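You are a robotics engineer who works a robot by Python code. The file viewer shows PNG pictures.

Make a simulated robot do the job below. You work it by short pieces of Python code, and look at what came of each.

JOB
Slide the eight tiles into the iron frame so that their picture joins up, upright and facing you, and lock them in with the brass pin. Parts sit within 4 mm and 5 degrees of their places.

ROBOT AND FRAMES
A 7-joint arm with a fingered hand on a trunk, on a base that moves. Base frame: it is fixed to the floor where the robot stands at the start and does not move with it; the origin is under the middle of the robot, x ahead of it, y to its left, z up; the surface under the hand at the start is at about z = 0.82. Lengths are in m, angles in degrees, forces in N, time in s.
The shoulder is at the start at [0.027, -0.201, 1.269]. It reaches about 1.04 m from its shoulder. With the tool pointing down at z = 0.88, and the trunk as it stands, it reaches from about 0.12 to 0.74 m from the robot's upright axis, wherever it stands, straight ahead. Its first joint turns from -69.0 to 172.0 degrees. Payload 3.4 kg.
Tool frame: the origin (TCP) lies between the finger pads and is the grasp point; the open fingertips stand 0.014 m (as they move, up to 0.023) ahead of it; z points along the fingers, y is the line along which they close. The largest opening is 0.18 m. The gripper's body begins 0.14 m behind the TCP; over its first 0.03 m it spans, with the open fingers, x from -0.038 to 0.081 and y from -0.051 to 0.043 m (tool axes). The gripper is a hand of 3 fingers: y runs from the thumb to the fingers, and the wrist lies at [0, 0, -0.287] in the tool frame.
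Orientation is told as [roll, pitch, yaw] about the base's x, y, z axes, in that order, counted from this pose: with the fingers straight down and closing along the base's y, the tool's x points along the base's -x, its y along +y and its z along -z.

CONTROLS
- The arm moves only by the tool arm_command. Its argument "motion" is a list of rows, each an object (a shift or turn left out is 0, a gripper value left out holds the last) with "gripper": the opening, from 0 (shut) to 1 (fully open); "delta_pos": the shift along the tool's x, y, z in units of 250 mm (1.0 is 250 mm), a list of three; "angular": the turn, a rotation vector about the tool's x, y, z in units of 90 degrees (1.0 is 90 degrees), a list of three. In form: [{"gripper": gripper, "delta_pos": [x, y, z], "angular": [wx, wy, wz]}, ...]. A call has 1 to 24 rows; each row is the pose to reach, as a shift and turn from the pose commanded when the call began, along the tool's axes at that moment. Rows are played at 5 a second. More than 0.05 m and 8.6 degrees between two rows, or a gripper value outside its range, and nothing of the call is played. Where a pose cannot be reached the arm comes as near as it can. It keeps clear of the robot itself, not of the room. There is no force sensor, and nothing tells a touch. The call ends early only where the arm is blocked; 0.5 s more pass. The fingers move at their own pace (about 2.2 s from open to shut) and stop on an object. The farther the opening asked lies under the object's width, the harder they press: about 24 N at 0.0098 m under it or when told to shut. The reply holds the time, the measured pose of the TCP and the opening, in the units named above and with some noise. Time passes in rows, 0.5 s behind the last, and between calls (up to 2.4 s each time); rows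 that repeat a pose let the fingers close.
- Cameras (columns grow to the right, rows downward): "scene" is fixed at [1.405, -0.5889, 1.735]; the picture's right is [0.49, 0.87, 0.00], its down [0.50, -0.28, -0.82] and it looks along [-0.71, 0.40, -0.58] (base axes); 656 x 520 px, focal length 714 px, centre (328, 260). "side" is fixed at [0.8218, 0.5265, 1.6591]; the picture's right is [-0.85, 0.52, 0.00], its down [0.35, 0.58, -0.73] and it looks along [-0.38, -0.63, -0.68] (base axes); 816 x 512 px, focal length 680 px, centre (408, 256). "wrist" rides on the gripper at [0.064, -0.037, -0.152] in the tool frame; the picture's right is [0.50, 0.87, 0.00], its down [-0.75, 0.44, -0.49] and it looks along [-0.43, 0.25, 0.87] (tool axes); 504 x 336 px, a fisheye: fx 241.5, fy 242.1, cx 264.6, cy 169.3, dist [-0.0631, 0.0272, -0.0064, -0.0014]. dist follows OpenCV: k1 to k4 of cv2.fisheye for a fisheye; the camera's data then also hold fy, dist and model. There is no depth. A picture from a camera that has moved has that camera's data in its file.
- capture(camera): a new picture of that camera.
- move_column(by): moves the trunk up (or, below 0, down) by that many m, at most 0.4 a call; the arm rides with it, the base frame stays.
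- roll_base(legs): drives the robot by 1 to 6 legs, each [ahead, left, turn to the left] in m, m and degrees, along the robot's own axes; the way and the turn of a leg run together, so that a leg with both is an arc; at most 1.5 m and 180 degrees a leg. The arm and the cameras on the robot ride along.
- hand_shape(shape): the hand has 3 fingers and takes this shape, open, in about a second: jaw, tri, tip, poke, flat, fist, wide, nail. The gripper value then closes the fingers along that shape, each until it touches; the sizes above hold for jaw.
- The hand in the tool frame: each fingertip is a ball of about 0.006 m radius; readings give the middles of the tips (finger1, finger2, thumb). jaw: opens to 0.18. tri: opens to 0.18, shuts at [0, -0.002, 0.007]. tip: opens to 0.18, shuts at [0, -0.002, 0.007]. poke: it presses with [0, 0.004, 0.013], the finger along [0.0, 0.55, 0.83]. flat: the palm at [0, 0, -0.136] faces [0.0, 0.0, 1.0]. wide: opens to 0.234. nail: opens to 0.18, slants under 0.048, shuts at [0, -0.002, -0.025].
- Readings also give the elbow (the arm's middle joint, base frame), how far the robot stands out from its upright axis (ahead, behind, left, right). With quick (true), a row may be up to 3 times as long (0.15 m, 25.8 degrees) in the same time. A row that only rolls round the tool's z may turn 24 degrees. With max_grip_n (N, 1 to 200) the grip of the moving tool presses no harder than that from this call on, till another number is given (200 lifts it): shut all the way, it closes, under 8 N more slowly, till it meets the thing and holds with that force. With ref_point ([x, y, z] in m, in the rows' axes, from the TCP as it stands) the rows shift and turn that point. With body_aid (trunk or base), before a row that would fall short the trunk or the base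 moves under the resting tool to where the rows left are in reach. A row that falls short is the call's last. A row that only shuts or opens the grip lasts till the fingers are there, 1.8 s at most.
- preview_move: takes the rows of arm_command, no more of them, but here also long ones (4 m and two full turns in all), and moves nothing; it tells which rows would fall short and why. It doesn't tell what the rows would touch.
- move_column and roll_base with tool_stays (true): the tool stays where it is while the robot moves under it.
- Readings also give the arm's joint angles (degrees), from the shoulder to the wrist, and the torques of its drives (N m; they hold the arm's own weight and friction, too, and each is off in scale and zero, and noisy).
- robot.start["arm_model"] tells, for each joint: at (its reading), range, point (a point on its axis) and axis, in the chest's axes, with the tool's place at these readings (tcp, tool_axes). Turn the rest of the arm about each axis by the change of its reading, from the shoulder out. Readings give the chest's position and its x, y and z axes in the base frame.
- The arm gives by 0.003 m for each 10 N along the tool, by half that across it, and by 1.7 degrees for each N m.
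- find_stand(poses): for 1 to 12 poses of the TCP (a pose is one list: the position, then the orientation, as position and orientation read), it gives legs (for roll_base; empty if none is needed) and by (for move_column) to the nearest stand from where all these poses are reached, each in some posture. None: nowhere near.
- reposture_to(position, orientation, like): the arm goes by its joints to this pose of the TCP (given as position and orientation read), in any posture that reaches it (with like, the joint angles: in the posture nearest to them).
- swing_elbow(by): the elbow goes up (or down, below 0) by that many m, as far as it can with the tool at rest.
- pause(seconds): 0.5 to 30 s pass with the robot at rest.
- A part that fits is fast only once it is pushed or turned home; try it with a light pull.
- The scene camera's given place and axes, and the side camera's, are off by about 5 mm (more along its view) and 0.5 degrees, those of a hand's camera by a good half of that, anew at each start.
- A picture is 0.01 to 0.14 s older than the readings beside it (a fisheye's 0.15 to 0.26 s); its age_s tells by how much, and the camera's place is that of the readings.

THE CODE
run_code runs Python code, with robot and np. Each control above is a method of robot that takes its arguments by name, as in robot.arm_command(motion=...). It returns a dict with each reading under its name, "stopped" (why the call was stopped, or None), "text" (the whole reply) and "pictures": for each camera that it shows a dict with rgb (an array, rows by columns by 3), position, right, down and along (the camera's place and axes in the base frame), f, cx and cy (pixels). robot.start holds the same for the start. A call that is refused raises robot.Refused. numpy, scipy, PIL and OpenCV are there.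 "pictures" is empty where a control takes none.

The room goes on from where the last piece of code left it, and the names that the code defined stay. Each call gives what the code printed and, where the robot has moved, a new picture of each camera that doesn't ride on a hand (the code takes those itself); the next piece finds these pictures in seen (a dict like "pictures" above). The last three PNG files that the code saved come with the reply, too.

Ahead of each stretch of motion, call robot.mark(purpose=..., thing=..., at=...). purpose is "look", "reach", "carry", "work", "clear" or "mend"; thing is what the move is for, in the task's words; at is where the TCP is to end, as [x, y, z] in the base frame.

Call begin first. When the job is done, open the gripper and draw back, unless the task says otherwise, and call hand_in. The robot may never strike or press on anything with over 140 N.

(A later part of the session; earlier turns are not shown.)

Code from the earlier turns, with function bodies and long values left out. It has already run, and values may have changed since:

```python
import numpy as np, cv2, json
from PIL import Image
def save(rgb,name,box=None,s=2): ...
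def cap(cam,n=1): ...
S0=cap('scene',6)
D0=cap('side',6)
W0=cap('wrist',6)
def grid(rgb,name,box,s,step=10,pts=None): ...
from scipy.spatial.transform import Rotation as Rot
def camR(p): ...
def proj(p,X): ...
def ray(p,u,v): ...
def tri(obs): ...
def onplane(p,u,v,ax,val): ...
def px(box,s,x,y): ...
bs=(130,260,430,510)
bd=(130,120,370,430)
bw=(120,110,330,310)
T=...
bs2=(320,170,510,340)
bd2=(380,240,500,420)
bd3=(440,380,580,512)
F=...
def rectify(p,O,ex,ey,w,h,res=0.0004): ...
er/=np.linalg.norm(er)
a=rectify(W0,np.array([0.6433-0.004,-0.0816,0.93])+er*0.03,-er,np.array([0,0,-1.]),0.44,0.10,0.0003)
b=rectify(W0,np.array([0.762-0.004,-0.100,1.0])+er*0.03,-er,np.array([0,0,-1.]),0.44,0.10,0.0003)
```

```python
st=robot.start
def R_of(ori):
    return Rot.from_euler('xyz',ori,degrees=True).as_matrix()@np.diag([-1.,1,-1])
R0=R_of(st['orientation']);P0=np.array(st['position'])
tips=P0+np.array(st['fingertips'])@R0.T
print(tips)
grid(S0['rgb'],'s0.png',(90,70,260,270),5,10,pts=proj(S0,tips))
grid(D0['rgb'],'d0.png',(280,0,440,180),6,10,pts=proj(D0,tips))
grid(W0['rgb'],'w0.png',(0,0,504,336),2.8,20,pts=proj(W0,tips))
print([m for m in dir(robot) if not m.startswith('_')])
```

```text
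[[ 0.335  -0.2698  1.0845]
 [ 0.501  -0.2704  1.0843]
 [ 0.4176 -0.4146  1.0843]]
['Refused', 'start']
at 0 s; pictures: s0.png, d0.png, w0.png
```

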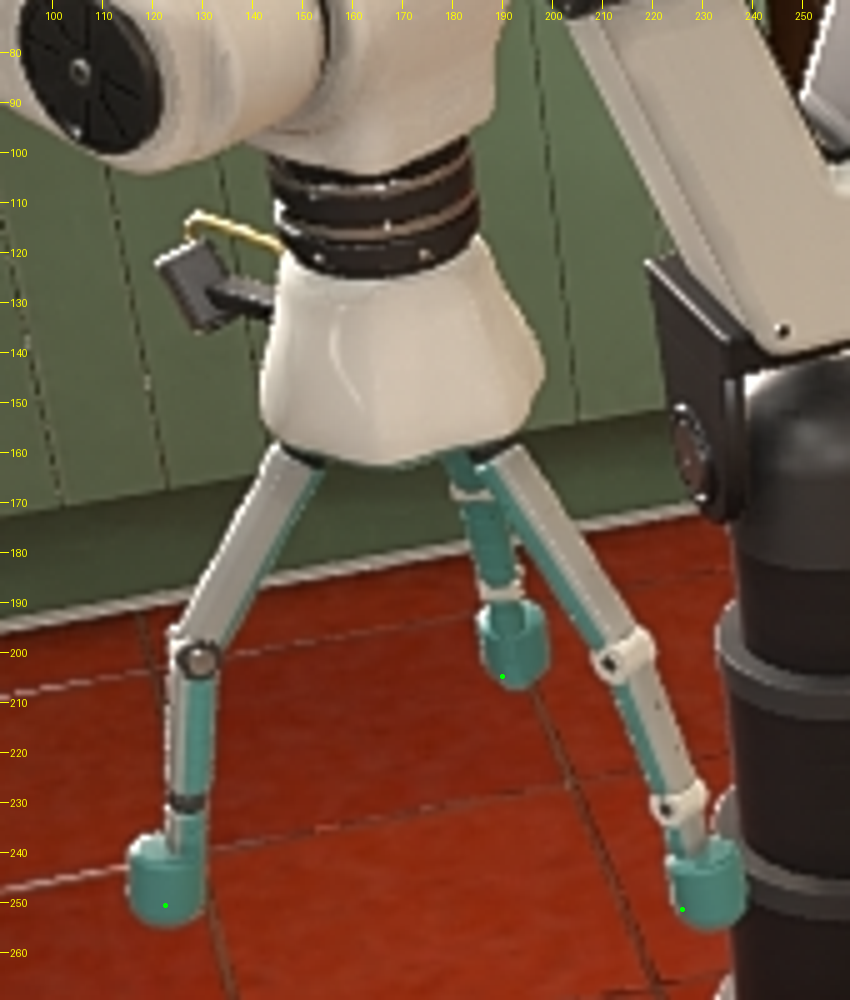

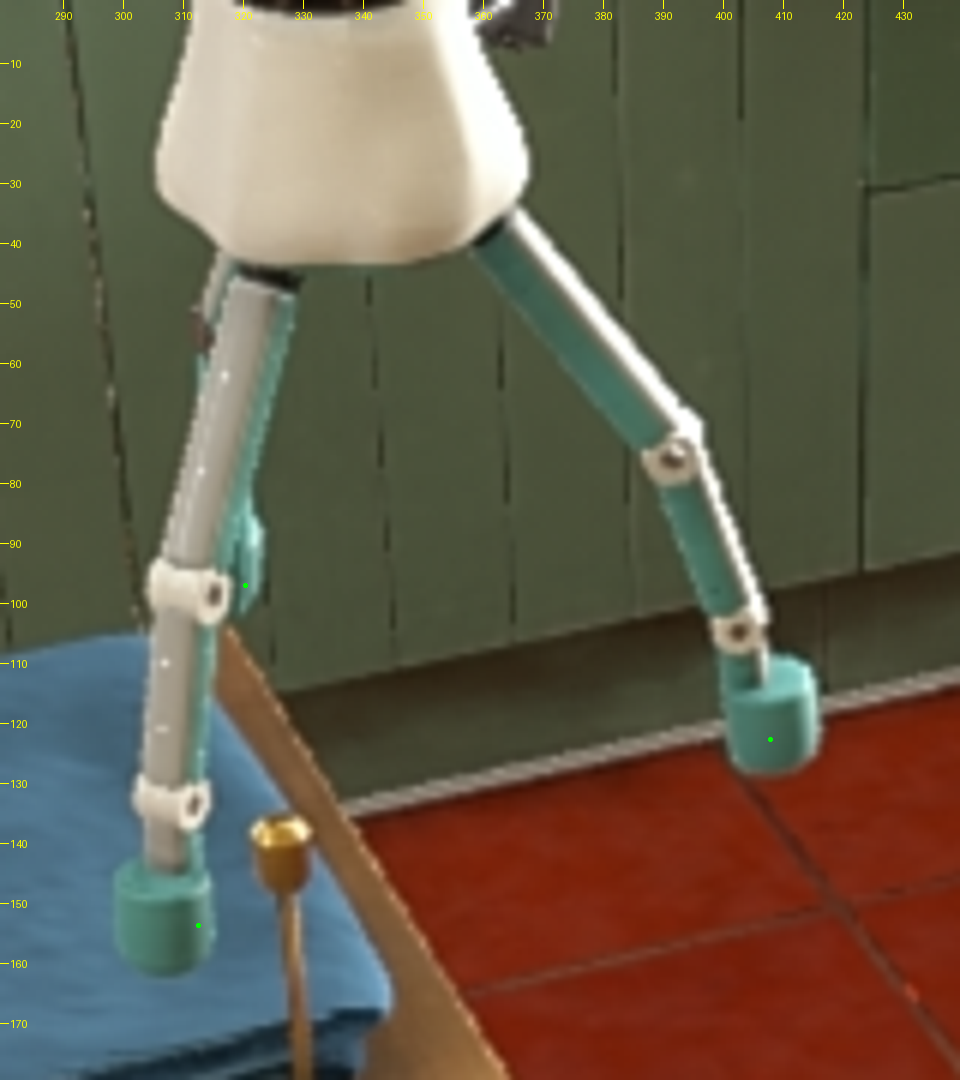

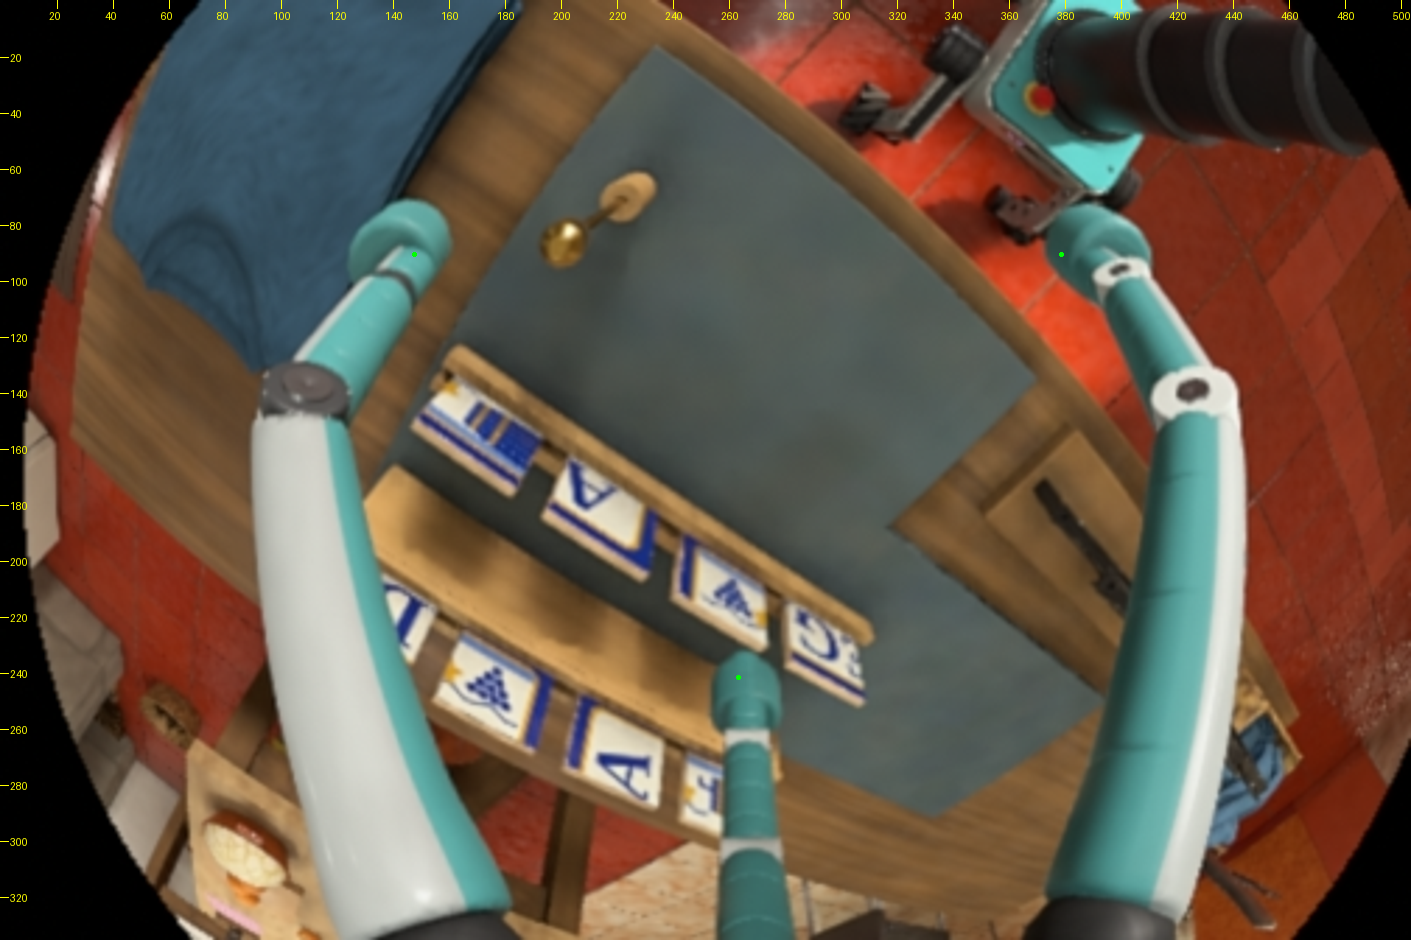

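```python
AM=st['arm_model']
qa=np.array(AM['at']);AP=np.array(AM['point']);AX=np.array(AM['axis']);AX/=np.linalg.norm(AX,axis=1)[:,None];RNG=np.array(AM['range'])
TA=np.array(AM['tool_axes']).T
def fk(q,Cp,CR,allp=False):
    R=np.eye(3);t=np.zeros(3);pts=[];axs=[]
    for i in range(7):
        pts.append(Cp+CR@(R@AP[i]+t));axs.append(CR@R@AX[i])
        Ri=Rot.from_rotvec(AX[i]*np.radians(q[i]-qa[i])).as_matrix()
        t=t+R@(AP[i]-Ri@AP[i]);R=R@Ri
    p=Cp+CR@(R@np.array(AM['tcp'])+t);Rt=CR@R@TA
    return (p,Rt,np.array(pts),np.array(axs)) if allp else (p,Rt)
Cp0=np.array(st['chest position']);CR0=np.array(st['chest axes']).T
print(fk(qa,Cp0,CR0,True))
def ori_of(R): return Rot.from_matrix(R@np.diag([-1.,1,-1])).as_euler('xyz',degrees=True)
def axes(a):
    a=np.radians(a);return np.array([np.cos(a),-np.sin(a),0]),np.array([np.sin(a),np.cos(a),0])
EZ=np.array([0,0,1.])
def Rg(a,phi,flip=False):
    ex,ey=axes(a);f=np.radians(phi)
    z=ey*np.sin(f)-EZ*np.cos(f);y=-ex if flip else ex
    return np.array([np.cross(y,z),y,z]).T
def ik(p,R,q0,Cp,CR,w=0.3,it=80):
    q=np.array(q0,float);mid=RNG.mean(1);half=(RNG[:,1]-RNG[:,0])/2
    for k in range(it):
        pp,RR,pts,axs=fk(q,Cp,CR,True)
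        e=np.r_[p-pp,0.3*Rot.from_matrix(R@RR.T).as_rotvec()]
        J=np.vstack([np.cross(axs,pp-pts).T,0.3*axs.T])
        Ji=J.T@np.linalg.inv(J@J.T+1e-4*np.eye(6))
        g=-((q-mid)/half)**5*w*(k<it-10)
        dq=Ji@e+(np.eye(7)-Ji@J)@g
        dq*=min(1,0.3/np.abs(dq).max()) if np.abs(dq).max()>0 else 1
        q=np.clip(q+np.degrees(dq),RNG[:,0],RNG[:,1])
    return q,np.linalg.norm(e)
POS={'n2':((0.605,-0.325,0.895),9,45),'n4':((0.635,-0.135,0.895),9,45),'f1':((0.709,-0.44,0.967),9,45),'f1up':((0.709,-0.46,1.05),9,45),'f4':((0.755,-0.155,0.967),9,45),
'n1m':((0.598,-0.385,0.90),9,-45),'n3m':((0.63,-0.19,0.90),9,-45),'f3m':((0.745,-0.21,0.97),9,-45),'insb':((0.45,-0.05,0.925),10.3,45),'inst':((0.44,-0.11,1.005),10.3,45),
'pin':((0.426,-0.385,1.02),10,0),'pinhi':((0.456,-0.027,1.25),10,0),'pinlo':((0.456,-0.027,1.06),10,0)}
for flip in (False,True):
    poses=[list(p)+list(ori_of(Rg(a,f,flip))) for k,(p,a,f) in POS.items() if k!='n3m']
    r=robot.find_stand(poses=poses);print(r['text'])
```

```text
(array([ 0.4164, -0.3112,  1.094 ]), array([[-1.    ,  0.0017,  0.0013],
       [ 0.0017,  1.0001, -0.0043],
       [-0.0013, -0.0043, -1.    ]]), array([[ 0.0274, -0.1261,  1.2687],
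       [ 0.0273, -0.201 ,  1.2687],
       [ 0.0507, -0.2981,  1.3266],
       [ 0.1365, -0.5186,  1.4592],
       [ 0.2488, -0.4857,  1.4439],
       [ 0.416 , -0.3099,  1.3812],
       [ 0.4161, -0.3101,  1.3262]]), array([[ 0.    , -1.    ,  0.    ],
       [-0.9277,  0.0001,  0.3733],
       [ 0.2018, -0.8413,  0.5015],
       [-0.0312,  0.5063,  0.8618],
       [ 0.832 ,  0.4909, -0.2583],
       [-0.5093,  0.8606, -0.0044],
       [ 0.0013, -0.0043, -0.9999]]))
legs: [[0.075, -0.075, 0.0]]
by: -0.2
legs: [[0.075, -0.075, 0.0]]
by: -0.2
at 0 s; pictures: scene, side
```

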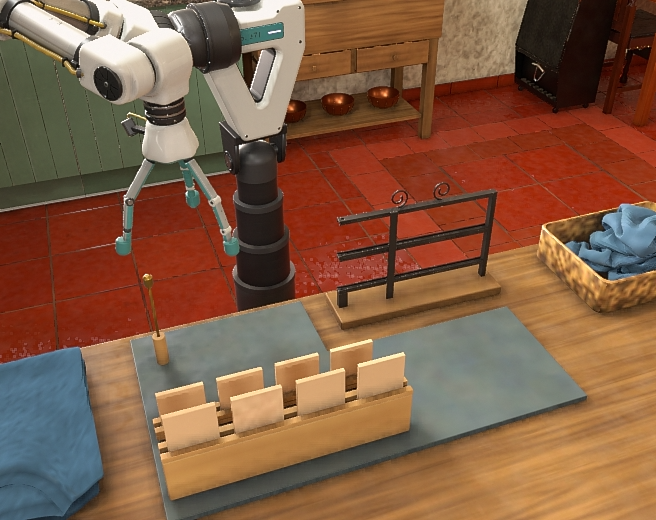

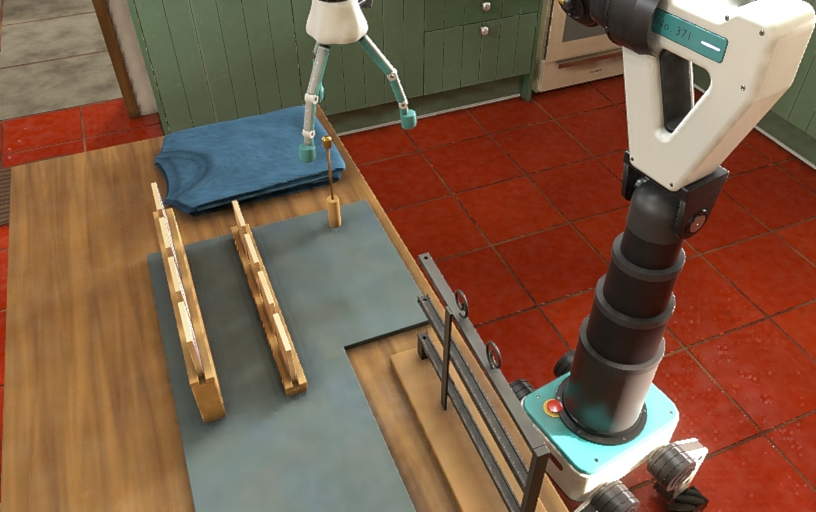

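```python
def stand(dx,dy,dz,th=0):
    Rz=Rot.from_euler('z',th,degrees=True).as_matrix()
    return Rz@Cp0+[dx,dy,dz],Rz@CR0
def table(Cp,CR,q0,flip=False):
    for k,(p,a,f) in POS.items():
        q,e=ik(np.array(p),Rg(a,f,flip),q0,Cp,CR)
        pts=fk(q,Cp,CR,True)[2]
        print('%6s'%k,np.round(q),'err %.4f'%e,'marg %.0f'%np.minimum(q-RNG[:,0],RNG[:,1]-q).min(),'elbow',pts[3].round(2))
for s in [(0.06,-0.15,0,0),(0.06,-0.15,0.0,-10)]:
    Cp,CR=stand(*s)
    for q0 in ([0,90,20,90,-63,75,-140],[0,90,20,90,110,-75,40]):
        print(s,q0);table(Cp,CR,q0)
# table edge
for u,v in [(0,357),(130,337),(326,291),(540,246)]:
    print(onplane(S0,u,v,2,0.828))
```

```text
(0.06, -0.15, 0, 0) [0, 90, 20, 90, -63, 75, -140]
    n2 [ -66.  116.   45.   95.  -25.   39. -172.] err 0.1702 marg 0 elbow [ 0.27 -0.69  1.32]
    n4 [ -66.  139.   45.   98.  -19.   20. -172.] err 0.1768 marg 0 elbow [ 0.38 -0.58  1.37]
    f1 [ -66.  122.   50.   65.  -18.   65. -172.] err 0.1919 marg 0 elbow [ 0.31 -0.66  1.34]
  f1up [ -66.  122.   53.   60.  -22.   73. -172.] err 0.1212 marg 0 elbow [ 0.31 -0.66  1.34]
    f4 [ -66.  147.   47.   74.  -11.   40. -172.] err 0.1665 marg 0 elbow [ 0.41 -0.54  1.38]
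   n1m [ -66.  147.   48.   80.  -88.   94. -113.] err 0.1837 marg 0 elbow [ 0.41 -0.54  1.38]
   n3m [ -66.  147.   55.   70.  -79.   98. -104.] err 0.3688 marg 0 elbow [ 0.41 -0.54  1.38]
   f3m [ -66.  147.   55.   52.  -79.  102. -121.] err 0.4163 marg 0 elbow [ 0.41 -0.54  1.38]
  insb [  56.   44.  -74.  120. -108.   50. -101.] err 0.0000 marg 24 elbow [ 0.34 -0.6   1.11]
  inst [ -58.  135.   38.  129.  -67.   11. -117.] err 0.0000 marg 8 elbow [ 0.35 -0.61  1.39]
   pin [ -33.  125.   29.  125.  -72.   66. -120.] err 0.0000 marg 19 elbow [ 0.24 -0.66  1.44]
 pinhi [-46. 147.  76.  91. -49.  87. -97.] err 0.1846 marg 0 elbow [ 0.34 -0.53  1.49]
 pinlo [-65. 147.  75. 102. -69.  76. -85.] err 0.1869 marg 0 elbow [ 0.4  -0.53  1.4 ]
(0.06, -0.15, 0, 0) [0, 90, 20, 90, 110, -75, 40]
    n2 [ 35.  58. -38. 108.  98. -67.  40.] err 0.0000 marg 36 elbow [ 0.23 -0.67  1.1 ]
    n4 [ 48.  40. -56. 108.  80. -61.  61.] err 0.0000 marg 36 elbow [ 0.33 -0.58  1.07]
    f1 [-66. 131.  46.  68. 163. -62.  -3.] err 0.0502 marg 0 elbow [ 0.35 -0.62  1.35]
  f1up [-66. 126.  56.  69. 153. -70.   7.] err 0.0046 marg 0 elbow [ 0.32 -0.65  1.35]
    f4 [-66. 147.  56.  79. 155. -39.  22.] err 0.1245 marg 0 elbow [ 0.41 -0.54  1.38]
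   n1m [-66. 147.  49. 102.  93. -95.  88.] err 0.1711 marg 0 elbow [ 0.41 -0.54  1.38]
   n3m [-66. 147.  60.  92. 102. -99.  97.] err 0.3583 marg 0 elbow [ 0.41 -0.54  1.38]
   f3m [ -66.  147.   62.   74.  101. -104.   81.] err 0.4033 marg 0 elbow [ 0.41 -0.54  1.38]
  insb [ 36.  39. -62. 140.  51. -66.  93.] err 0.0000 marg 4 elbow [ 0.28 -0.57  1.02]
  inst [ 45.  52. -56. 144.  67. -65.  95.] err 0.0503 marg 0 elbow [ 0.28 -0.64  1.09]
   pin [-29. 124.  32. 144. 104. -65.  81.] err 0.0206 marg 0 elbow [ 0.23 -0.66  1.45]
 pinhi [-49. 147.  92. 108. 130. -88. 105.] err 0.1762 marg 0 elbow [ 0.35 -0.53  1.49]
 pinlo [-66. 147.  84. 122. 107. -78. 116.] err 0.1768 marg 0 elbow [ 0.4  -0.53  1.4 ]
(0.06, -0.15, 0.0, -10) [0, 90, 20, 90, -63, 75, -140]
    n2 [ -66.  129.   50.   91.  -24.   40. -172.] err 0.2118 marg 0 elbow [ 0.25 -0.68  1.35]
    n4 [ -66.  147.   49.   93.  -18.   24. -172.] err 0.2206 marg 0 elbow [ 0.33 -0.59  1.38]
    f1 [ -66.  135.   54.   60.  -17.   67. -172.] err 0.2394 marg 0 elbow [ 0.28 -0.65  1.36]
  f1up [ -66.  137.   56.   54.  -19.   75. -172.] err 0.1728 marg 0 elbow [ 0.29 -0.64  1.37]
    f4 [ -66.  147.   52.   70.  -11.   43. -172.] err 0.2683 marg 0 elbow [ 0.33 -0.59  1.38]
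   n1m [ -66.  147.   54.   79.  -91.   96. -113.] err 0.2750 marg 0 elbow [ 0.33 -0.59  1.38]
   n3m [ -66.  147.   59.   73.  -80.   98. -101.] err 0.4542 marg 0 elbow [ 0.33 -0.59  1.38]
   f3m [ -66.  147.   59.   56.  -81.  102. -116.] err 0.5078 marg 0 elbow [ 0.33 -0.59  1.38]
  insb [ -66.  147.   47.  116.  -81.    6. -101.] err 0.1369 marg 0 elbow [ 0.33 -0.59  1.38]
  inst [ -66.  143.   48.  123.  -58.   14. -127.] err 0.0000 marg 0 elbow [ 0.32 -0.61  1.37]
   pin [ -44.  135.   41.  119.  -69.   64. -124.] err 0.0000 marg 12 elbow [ 0.23 -0.64  1.45]
 pinhi [ -45.  147.   77.   91.  -46.   83. -102.] err 0.2508 marg 0 elbow [ 0.27 -0.58  1.5 ]
 pinlo [-65. 147.  76. 102. -68.  73. -88.] err 0.2612 marg 0 elbow [ 0.33 -0.59  1.4 ]
(0.06, -0.15, 0.0, -10) [0, 90, 20, 90, 110, -75, 40]
    n2 [-66. 141.  46.  94. 161. -36.   2.] err 0.0762 marg 0 elbow [ 0.3  -0.63  1.37]
    n4 [ 54.  28. -63. 100.  82. -63.  57.] err 0.0000 marg 44 elbow [ 0.31 -0.56  1.07]
    f1 [-66. 146.  50.  59. 164. -65.  -4.] err 0.1193 marg 0 elbow [ 0.33 -0.6   1.38]
  f1up [-66. 144.  56.  57. 161. -73.   2.] err 0.0645 marg 0 elbow [ 0.32 -0.61  1.38]
    f4 [-66. 147.  63.  76. 152. -41.  23.] err 0.2439 marg 0 elbow [ 0.33 -0.59  1.39]
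   n1m [-66. 147.  55. 101.  91. -97.  88.] err 0.2630 marg 0 elbow [ 0.33 -0.59  1.38]
   n3m [ -66.  147.   64.   95.  101. -100.  100.] err 0.4440 marg 0 elbow [ 0.33 -0.59  1.39]
   f3m [ -66.  147.   65.   78.  100. -104.   85.] err 0.4959 marg 0 elbow [ 0.33 -0.59  1.39]
  insb [ 43.  31. -69. 134.  55. -66.  89.] err 0.0000 marg 10 elbow [ 0.26 -0.56  1.02]
  inst [ 54.  42. -65. 143.  70. -65.  92.] err 0.0000 marg 1 elbow [ 0.26 -0.63  1.1 ]
   pin [-42. 134.  46. 140. 106. -63.  78.] err 0.0000 marg 4 elbow [ 0.22 -0.64  1.46]
 pinhi [-47. 147.  93. 107. 132. -85. 100.] err 0.2437 marg 0 elbow [ 0.27 -0.58  1.5 ]
 pinlo [-66. 147.  85. 122. 107. -76. 114.] err 0.2505 marg 0 elbow [ 0.33 -0.59  1.4 ]
[ 0.2602 -0.6415  0.828 ]
[ 0.3229 -0.4161  0.828 ]
[ 0.3805 -0.0199  0.828 ]
[0.4719 0.4834 0.828 ]
at 0 s; pictures: none, as the robot has not moved
```

```python
def rod(a,t):
    K=np.array([[0,-a[2],a[1]],[a[2],0,-a[0]],[-a[1],a[0],0]]);return np.eye(3)+np.sin(t)*K+(1-np.cos(t))*K@K
def fk(q,Cp,CR,allp=False):
    R=np.eye(3);t=np.zeros(3);pts=np.zeros((7,3));axs=np.zeros((7,3))
    for i in range(7):
        pts[i]=R@AP[i]+t;axs[i]=R@AX[i]
        Ri=rod(AX[i],np.radians(q[i]-qa[i]))
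        t=t+R@(AP[i]-Ri@AP[i]);R=R@Ri
    p=Cp+CR@(R@np.array(AM['tcp'])+t);Rt=CR@R@TA
    return (p,Rt,Cp+pts@CR.T,axs@CR.T) if allp else (p,Rt)
def logR(R): return Rot.from_matrix(R).as_rotvec()
def ik(p,R,q0,Cp,CR,w=0.1,it=50):
    q=np.array(q0,float);mid=RNG.mean(1);half=(RNG[:,1]-RNG[:,0])/2
    for k in range(it):
        pp,RR,pts,axs=fk(q,Cp,CR,True)
        e=np.r_[p-pp,0.3*logR(R@RR.T)]
        J=np.vstack([np.cross(axs,pp-pts).T,0.3*axs.T])
        Ji=J.T@np.linalg.inv(J@J.T+1e-4*np.eye(6))
        u=np.clip((q-mid)/half,-1.2,1.2)
        g=-(u**3)*w*(k<it-6)*90/half
        dq=Ji@e+(np.eye(7)-Ji@J)@g
        dq*=min(1,0.3/max(np.abs(dq).max(),1e-9))
        q=q+np.degrees(dq)
    return q,np.linalg.norm(e)
def table(Cp,CR,q0,flip=False):
    for k,(p,a,f) in POS.items():
        q,e=ik(np.array(p),Rg(a,f,flip),q0,Cp,CR,w=0.4)
        pts=fk(q,Cp,CR,True)[2]
        print('%6s'%k,np.round(q),'err %.4f'%e,'marg %.0f'%np.minimum(q-RNG[:,0],RNG[:,1]-q).min(),'elbow',pts[3].round(2))
for s in [(0.05,-0.10,0,0),(0.05,-0.10,-0.05,10)]:
    Cp,CR=stand(*s)
    for q0 in ([50,50,-40,90,-80,65,-130],[50,50,-40,90,100,-65,50]):
        print(s,q0);table(Cp,CR,q0)
```

```text
(0.05, -0.1, 0, 0) [50, 50, -40, 90, -80, 65, -130]
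    n2 [  39.   59.  -45.   80.  -69.   70. -170.] err 0.0000 marg 2 elbow [ 0.23 -0.62  1.11]
    n4 [  53.   44.  -62.   83.  -78.   58. -150.] err 0.0000 marg 22 elbow [ 0.32 -0.55  1.1 ]
    f1 [  66.   51.  -62.   41.  -62.   88. -187.] err 0.0000 marg -15 elbow [ 0.32 -0.58  1.17]
  f1up [  76.   53.  -67.   40.  -60.   94. -184.] err 0.0000 marg -12 elbow [ 0.33 -0.59  1.21]
    f4 [  68.   33.  -65.   56.  -70.   69. -161.] err 0.0000 marg 11 elbow [ 0.39 -0.49  1.15]
   n1m [  98.   23. -124.   75.  -99.  100. -120.] err 0.0000 marg 15 elbow [ 0.44 -0.42  1.29]
   n3m [  90.   -4. -117.   46.  -97.  108. -124.] err 0.0000 marg 7 elbow [ 0.46 -0.25  1.24]
   f3m [  74.  -18.   -8.   26. -221.  117. -166.] err 0.0174 marg -57 elbow [ 0.44 -0.18  1.19]
  insb [  54.   52.  -72.  120. -100.   48. -111.] err 0.0000 marg 24 elbow [ 0.29 -0.59  1.12]
  inst [  55.   62.  -61.  126.  -88.   54. -116.] err 0.0000 marg 18 elbow [ 0.25 -0.63  1.16]
   pin [  88.   75.  -80.  121.  -87.   96. -124.] err 0.0000 marg 19 elbow [ 0.21 -0.66  1.27]
 pinhi [125.  16. -93.  88. -58.  97. -96.] err 0.0000 marg 18 elbow [ 0.39 -0.37  1.48]
 pinlo [109.  17. -99. 101. -74.  84. -88.] err 0.0000 marg 31 elbow [ 0.44 -0.38  1.38]
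(0.05, -0.1, 0, 0) [50, 50, -40, 90, 100, -65, 50]
    n2 [ 39.  62. -42. 102. 105. -67.  32.] err 0.0000 marg 42 elbow [ 0.22 -0.63  1.12]
    n4 [ 50.  45. -57. 106.  88. -60.  54.] err 0.0000 marg 38 elbow [ 0.31 -0.55  1.09]
    f1 [ 64.  52. -49.  65. 110. -87.  16.] err 0.0000 marg 28 elbow [ 0.31 -0.59  1.17]
  f1up [ 74.  54. -53.  63. 114. -93.  19.] err 0.0000 marg 22 elbow [ 0.32 -0.6   1.21]
    f4 [ 65.  34. -56.  80.  97. -71.  43.] err 0.0000 marg 44 elbow [ 0.38 -0.5   1.14]
   n1m [  95.   26. -121.   98.   82. -104.   81.] err 0.0000 marg 11 elbow [ 0.43 -0.45  1.27]
   n3m [  89.   -1. -114.   71.   88. -110.   80.] err 0.0000 marg 5 elbow [ 0.46 -0.27  1.24]
   f3m [  88.  -15. -119.   27.   84. -109.   48.] err 0.0102 marg 6 elbow [ 0.44 -0.17  1.23]
  insb [ 39.  49. -62. 141.  58. -59.  89.] err 0.0000 marg 3 elbow [ 0.25 -0.57  1.06]
  inst [ 48.  63. -56. 148.  76. -57.  88.] err 0.0000 marg -4 elbow [ 0.23 -0.63  1.14]
   pin [ 85.  77. -74. 143.  96. -97.  76.] err 0.0000 marg 1 elbow [ 0.19 -0.67  1.26]
 pinhi [126.  17. -83. 107. 126. -96. 104.] err 0.0000 marg 19 elbow [ 0.39 -0.38  1.48]
 pinlo [110.  19. -94. 122. 106. -82. 112.] err 0.0000 marg 22 elbow [ 0.43 -0.39  1.39]
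(0.05, -0.1, -0.05, 10) [50, 50, -40, 90, -80, 65, -130]
    n2 [  15.   72.  -20.   89.  -64.   69. -166.] err 0.0000 marg 6 elbow [ 0.23 -0.64  1.1 ]
    n4 [  48.   59.  -53.   93.  -76.   58. -144.] err 0.0000 marg 28 elbow [ 0.34 -0.57  1.08]
    f1 [  57.   67.  -51.   54.  -59.   88. -180.] err 0.0000 marg -8 elbow [ 0.32 -0.61  1.14]
  f1up [  72.   69.  -59.   50.  -58.   95. -178.] err 0.0000 marg -6 elbow [ 0.33 -0.61  1.18]
    f4 [  67.   49.  -60.   68.  -69.   70. -153.] err 0.0000 marg 19 elbow [ 0.41 -0.52  1.12]
   n1m [ 105.   37. -126.   86.  -97.  104. -117.] err 0.0000 marg 11 elbow [ 0.46 -0.45  1.27]
   n3m [  98.   11. -122.   61.  -88.  108. -116.] err 0.0000 marg 7 elbow [ 0.5  -0.27  1.25]
   f3m [  95.    2. -112.   25. -105.  113. -146.] err 0.0000 marg 2 elbow [ 0.49 -0.21  1.23]
  insb [  51.   64.  -62.  129.  -99.   49. -103.] err 0.0000 marg 15 elbow [ 0.32 -0.59  1.11]
  inst [  46.   76.  -45.  133.  -83.   54. -110.] err 0.0000 marg 11 elbow [ 0.27 -0.64  1.15]
   pin [  64.   88.  -47.  125.  -82.  103. -122.] err 0.0000 marg 12 elbow [ 0.22 -0.66  1.22]
 pinhi [129.  24. -93.  88. -56. 103. -93.] err 0.0000 marg 12 elbow [ 0.42 -0.37  1.44]
 pinlo [113.  28. -97. 105. -71.  88. -84.] err 0.0000 marg 27 elbow [ 0.46 -0.38  1.35]
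(0.05, -0.1, -0.05, 10) [50, 50, -40, 90, 100, -65, 50]
    n2 [ 20.  79. -24. 110. 115. -61.  33.] err 0.0000 marg 34 elbow [ 0.23 -0.65  1.15]
    n4 [ 45.  60. -49. 116.  91. -58.  61.] err 0.0000 marg 28 elbow [ 0.33 -0.58  1.08]
    f1 [ 55.  69. -39.  75. 116. -86.  21.] err 0.0000 marg 29 elbow [ 0.31 -0.62  1.15]
  f1up [ 70.  71. -47.  72. 119. -94.  24.] err 0.0000 marg 21 elbow [ 0.32 -0.62  1.19]
    f4 [ 64.  50. -52.  91. 100. -70.  50.] err 0.0000 marg 45 elbow [ 0.4  -0.53  1.11]
   n1m [ 102.   41. -123.  109.   86. -108.   85.] err 0.0000 marg 7 elbow [ 0.45 -0.47  1.26]
   n3m [  99.   13. -119.   85.   98. -109.   87.] err 0.0000 marg 6 elbow [ 0.5  -0.28  1.25]
   f3m [  94.    7. -110.   53.   84. -116.   61.] err 0.0000 marg -1 elbow [ 0.49 -0.24  1.23]
  insb [ 38.  63. -55. 149.  59. -56.  99.] err 0.0000 marg -5 elbow [ 0.3  -0.59  1.07]
  inst [ 42.  78. -42. 155.  84. -53.  93.] err 0.0000 marg -11 elbow [ 0.26 -0.65  1.16]
   pin [  47.   91.  -26.  147.  107. -100.   77.] err 0.0000 marg -3 elbow [ 0.2  -0.67  1.24]
 pinhi [ 130.   26.  -83.  106.  131. -101.  107.] err 0.0000 marg 14 elbow [ 0.41 -0.38  1.45]
 pinlo [115.  29. -92. 126. 113. -86. 115.] err 0.0000 marg 18 elbow [ 0.46 -0.39  1.36]
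at 0 s; pictures: none, as the robot has not moved
```

```python
POS.pop('f3m');POS.pop('n3m');POS['n2m']=((0.612,-0.29,0.90),9,-45)
POS['f1']=((0.708,-0.447,0.968),9,45);POS['f1up']=((0.705,-0.465,1.02),9,45)
for s in [(0.05,-0.10,0,0),(0.06,-0.12,0,0),(0.05,-0.14,0,0),(0.06,-0.10,0,-10)]:
    Cp,CR=stand(*s)
    print(s);table(Cp,CR,[60,60,-50,90,-80,65,50],True)
```

```text
(0.05, -0.1, 0, 0)
    n2 [ 50.  63. -63.  81. -59.  63.   7.] err 0.0000 marg 52 elbow [ 0.24 -0.63  1.15]
    n4 [ 58.  46. -70.  83. -73.  54.  29.] err 0.0000 marg 61 elbow [ 0.32 -0.56  1.12]
    f1 [ 72.  53. -77.  42. -51.  85.  -9.] err 0.0000 marg 30 elbow [ 0.32 -0.59  1.19]
  f1up [ 78.  54. -79.  41. -51.  89.  -8.] err 0.0000 marg 26 elbow [ 0.32 -0.6   1.22]
    f4 [ 72.  35. -75.  57. -63.  66.  18.] err 0.0000 marg 49 elbow [ 0.39 -0.5   1.17]
   n1m [  97.   23. -123.   75.  -99.  101.   60.] err 0.0000 marg 14 elbow [ 0.44 -0.43  1.29]
  insb [  51.   51.  -67.  120. -101.   50.   68.] err 0.0000 marg 24 elbow [ 0.29 -0.58  1.11]
  inst [ 56.  63. -63. 126. -87.  53.  64.] err 0.0000 marg 18 elbow [ 0.25 -0.63  1.16]
   pin [ 88.  75. -80. 121. -87.  96.  56.] err 0.0000 marg 19 elbow [ 0.21 -0.66  1.27]
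 pinhi [127.  16. -96.  88. -56.  95.  82.] err 0.0000 marg 20 elbow [ 0.39 -0.37  1.49]
 pinlo [ 111.   17. -101.  101.  -73.   82.   91.] err 0.0000 marg 33 elbow [ 0.44 -0.38  1.39]
   n2m [  94.   11. -121.   64.  -95.  103.   61.] err 0.0000 marg 12 elbow [ 0.46 -0.34  1.27]
(0.06, -0.12, 0, 0)
    n2 [ 48.  63. -63.  84. -61.  61.  10.] err 0.0000 marg 54 elbow [ 0.24 -0.65  1.14]
    n4 [ 58.  45. -71.  86. -76.  53.  32.] err 0.0000 marg 58 elbow [ 0.34 -0.57  1.12]
    f1 [ 70.  55. -75.  49. -52.  82.  -5.] err 0.0000 marg 33 elbow [ 0.32 -0.62  1.19]
  f1up [ 76.  57. -76.  49. -52.  86.  -4.] err 0.0000 marg 29 elbow [ 0.32 -0.63  1.21]
    f4 [ 72.  35. -75.  60. -64.  64.  21.] err 0.0000 marg 51 elbow [ 0.4  -0.52  1.16]
   n1m [  97.   21. -124.   76.  -98.  101.   62.] err 0.0000 marg 14 elbow [ 0.46 -0.43  1.29]
  insb [  51.   48.  -68.  121. -105.   51.   73.] err 0.0000 marg 23 elbow [ 0.31 -0.59  1.1 ]
  inst [ 58.  60. -65. 128. -91.  53.  70.] err 0.0000 marg 16 elbow [ 0.28 -0.64  1.16]
   pin [ 90.  73. -82. 124. -87.  96.  61.] err 0.0000 marg 19 elbow [ 0.23 -0.68  1.27]
 pinhi [128.  13. -96.  88. -55.  94.  84.] err 0.0000 marg 21 elbow [ 0.4  -0.38  1.49]
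 pinlo [ 111.   14. -101.  100.  -72.   81.   93.] err 0.0000 marg 34 elbow [ 0.45 -0.38  1.39]
   n2m [  94.    9. -121.   65.  -94.  104.   63.] err 0.0000 marg 11 elbow [ 0.47 -0.35  1.27]
(0.05, -0.14, 0, 0)
    n2 [ 50.  61. -64.  84. -63.  60.  12.] err 0.0000 marg 55 elbow [ 0.25 -0.66  1.14]
    n4 [ 59.  42. -72.  84. -76.  53.  33.] err 0.0000 marg 60 elbow [ 0.34 -0.58  1.11]
    f1 [ 70.  53. -75.  49. -53.  81.  -4.] err 0.0000 marg 34 elbow [ 0.32 -0.63  1.19]
  f1up [ 76.  55. -76.  49. -52.  85.  -2.] err 0.0000 marg 30 elbow [ 0.32 -0.64  1.21]
    f4 [ 72.  32. -75.  57. -65.  64.  21.] err 0.0000 marg 51 elbow [ 0.4  -0.52  1.16]
   n1m [  96.   18. -123.   72.  -97.  101.   61.] err 0.0000 marg 14 elbow [ 0.45 -0.43  1.28]
  insb [  53.   45.  -70.  119. -106.   52.   75.] err 0.0000 marg 25 elbow [ 0.32 -0.59  1.1 ]
  inst [ 61.  56. -67. 126. -93.  54.  73.] err 0.0000 marg 18 elbow [ 0.29 -0.64  1.16]
   pin [ 93.  69. -86. 123. -86.  95.  63.] err 0.0000 marg 20 elbow [ 0.24 -0.69  1.28]
 pinhi [127.  10. -96.  84. -55.  94.  83.] err 0.0000 marg 21 elbow [ 0.39 -0.38  1.49]
 pinlo [ 111.   11. -101.   96.  -72.   82.   92.] err 0.0000 marg 33 elbow [ 0.44 -0.38  1.39]
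   n2m [  93.    6. -120.   60.  -94.  105.   61.] err 0.0000 marg 10 elbow [ 0.46 -0.35  1.26]
(0.06, -0.1, 0, -10)
    n2 [ 59.  51. -71.  75. -62.  66.   7.] err 0.0000 marg 49 elbow [ 0.23 -0.62  1.14]
    n4 [ 63.  34. -76.  78. -73.  56.  26.] err 0.0000 marg 57 elbow [ 0.31 -0.54  1.11]
    f1 [ 77.  37. -83.  31. -50.  88. -13.] err 0.0000 marg 27 elbow [ 0.33 -0.56  1.19]
  f1up [ 82.  38. -84.  30. -49.  92. -11.] err 0.0000 marg 23 elbow [ 0.33 -0.57  1.22]
    f4 [ 75.  21. -79.  48. -61.  68.  14.] err 0.0000 marg 44 elbow [ 0.39 -0.47  1.17]
   n1m [  95.   11. -121.   68. -100.  101.   56.] err 0.0000 marg 14 elbow [ 0.42 -0.41  1.28]
  insb [ 57.  41. -75. 116. -99.  51.  65.] err 0.0000 marg 28 elbow [ 0.27 -0.57  1.1 ]
  inst [ 64.  51. -71. 122. -86.  55.  62.] err 0.0000 marg 22 elbow [ 0.24 -0.62  1.16]
   pin [ 97.  62. -91. 117. -86.  92.  55.] err 0.0000 marg 23 elbow [ 0.2  -0.66  1.29]
 pinhi [128.   7. -95.  84. -54.  93.  77.] err 0.0000 marg 22 elbow [ 0.36 -0.37  1.5 ]
 pinlo [ 111.    6. -100.   96.  -71.   81.   87.] err 0.0000 marg 29 elbow [ 0.41 -0.38  1.39]
   n2m [  92.   -1. -118.   57.  -99.  104.   56.] err 0.0000 marg 11 elbow [ 0.44 -0.33  1.26]
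at 0 s; pictures: none, as the robot has not moved
```

```python
VIEWS=[dict(name='start',S=S0,D=D0,W=W0,P=P0,R=R0,tips=np.array(st['fingertips']))]
def show(r):
    print({k:r[k] for k in ['stopped','t','position','orientation','finger_gap','fingertips','joint angles','joint torques','elbow','robot x, y, heading','chest position'] if k in r})
robot.mark(purpose='reach',thing='first tile (A, top left)',at=[0.478,-0.438,1.09])
r=robot.roll_base(legs=[[0.06,-0.12,0]]);last=r
print(r['text'])
def views(name,n=4):
    v=dict(name=name,S=cap('scene',n),D=cap('side',n),W=cap('wrist',n),P=np.array(last['position']),R=R_of(last['orientation']),tips=np.array(last['fingertips']))
    VIEWS.append(v);return v
V=views('rolled')
print(V['W']['position'],V['W']['age_s'])
grid(V['W']['rgb'],'w0.png',(0,0,504,336),2.8,20)
```

```text
t: 1.9
position: [0.4753, -0.4405, 1.0895]
orientation: [0.2, 0.2, -0.3]
finger_gap: 0.1799
shape: jaw
fingertips: [[0.0833, 0.0481, 0.0071], [-0.0827, 0.0478, 0.0073], [0.0004, -0.0965, 0.007]]
joint angles: [-20.5, 122.5, 20.4, 111.9, -63.4, 75.2, 120.5]
joint torques: [12.98, 12.58, 7.6, -3.33, 0.84, 0.16, 0.03]
elbow: [0.1932, -0.6391, 1.4586]
trunk travel left (down, up): [-0.375, 0.167]
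robot x, y, heading: [0.059, -0.1195, -0.4]
stands out: [0.511, 0.281, 0.269, 0.614]
chest position: [0.0678, -0.1289, 1.2677]
chest axes: [[0.9997, -0.0022, -0.026], [0.0024, 1.0, 0.0061], [0.026, -0.0062, 0.9996]]
[ 0.4121 -0.4785  1.2434] 0.2
at 2 s; pictures: scene, side, w0.png
```

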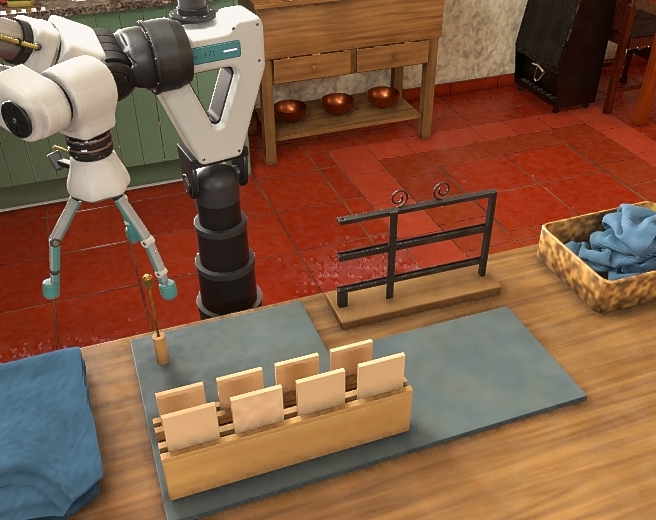

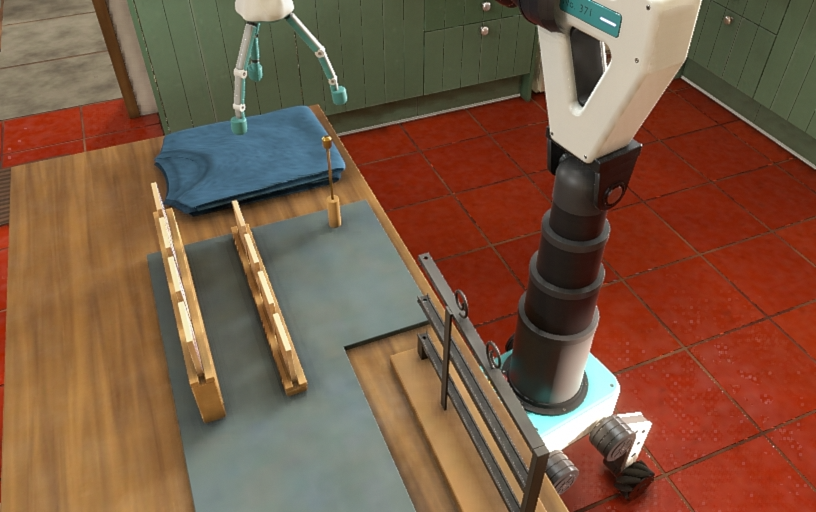

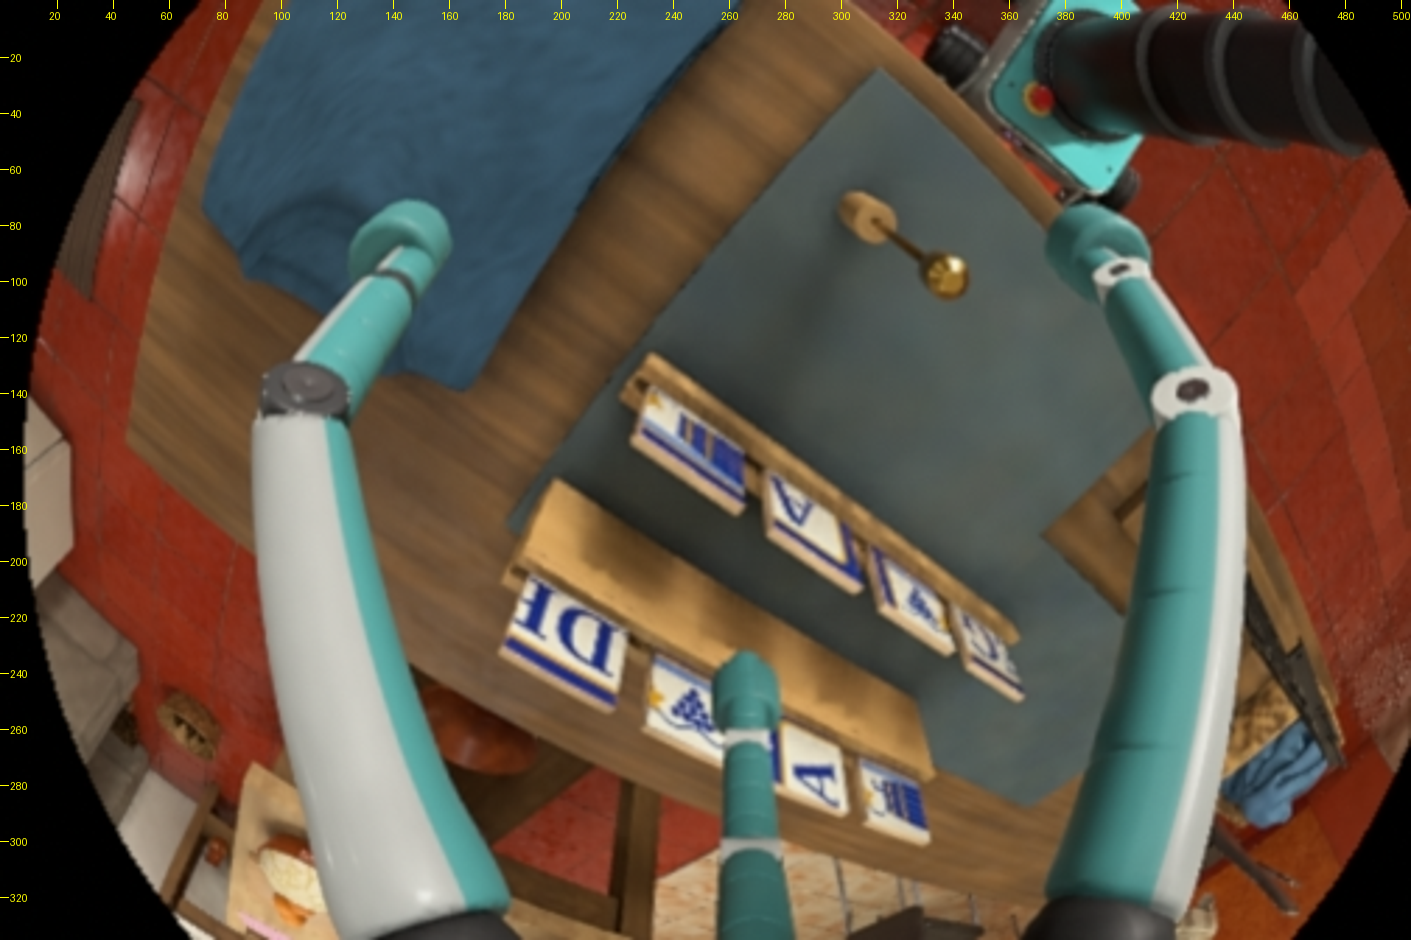

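```python
for i in range(4):
    c=robot.capture(camera='wrist');p=c['pictures']['wrist'];print(p['position'],p['along'],p['age_s'],[k for k in c.keys()], c.get('t'),c.get('position'))
V['W']=cap('wrist',6);V['S']=cap('scene',4);V['D']=cap('side',4)
W1=V['W']
a=rectify(W1,np.array([0.6433-0.004,-0.0816,0.93])+er*0.03,-er,np.array([0,0,-1.]),0.44,0.10,0.0003)
b=rectify(W1,np.array([0.762-0.004,-0.100,1.0])+er*0.03,-er,np.array([0,0,-1.]),0.44,0.10,0.0003)
save(np.vstack([b,a]),'r0.png',s=1)
print(R0.T@(W0['position']-P0), camR(W0)@R0)
```

```text
[ 0.4121 -0.4785  1.2434] [ 0.4263  0.2483 -0.8699] 0.2 ['stopped', 'text', 'taken', 'pictures'] None None
[ 0.4121 -0.4785  1.2434] [ 0.4263  0.2483 -0.8699] 0.2 ['stopped', 'text', 'taken', 'pictures'] None None
[ 0.4121 -0.4785  1.2434] [ 0.4263  0.2483 -0.8699] 0.2 ['stopped', 'text', 'taken', 'pictures'] None None
[ 0.4121 -0.4785  1.2434] [ 0.4263  0.2483 -0.8699] 0.2 ['stopped', 'text', 'taken', 'pictures'] None None
[ 0.0638 -0.0351 -0.1518] [[ 0.4996  0.8662  0.0013]
 [-0.754   0.4357 -0.4914]
 [-0.4264  0.2445  0.8709]]
at 2 s; pictures: r0.png
```

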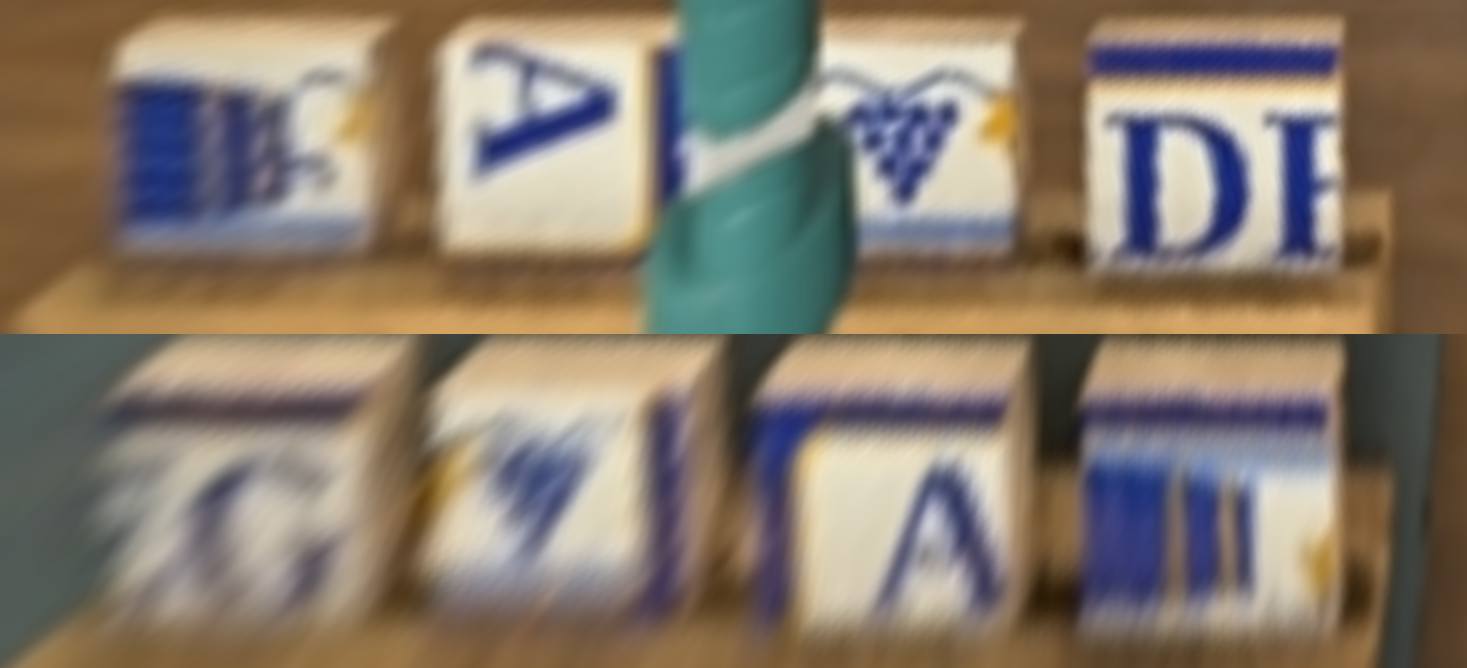

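```python
def avg(ps):
    p=dict(ps[0]);p['rgb']=np.mean([q['rgb'].astype(float) for q in ps],0);return p
SA=avg([S0,V['S']]);DA=avg([D0,V['D']])
grid(DA['rgb'],'d0.png',(175,325,320,430),9,10)
grid(SA['rgb'],'s0.png',(325,205,375,315),11,5)
grid(D0['rgb'],'d1.png',(405,245,450,365),11,5)
```

```text
at 2 s; pictures: d0.png, s0.png, d1.png
```

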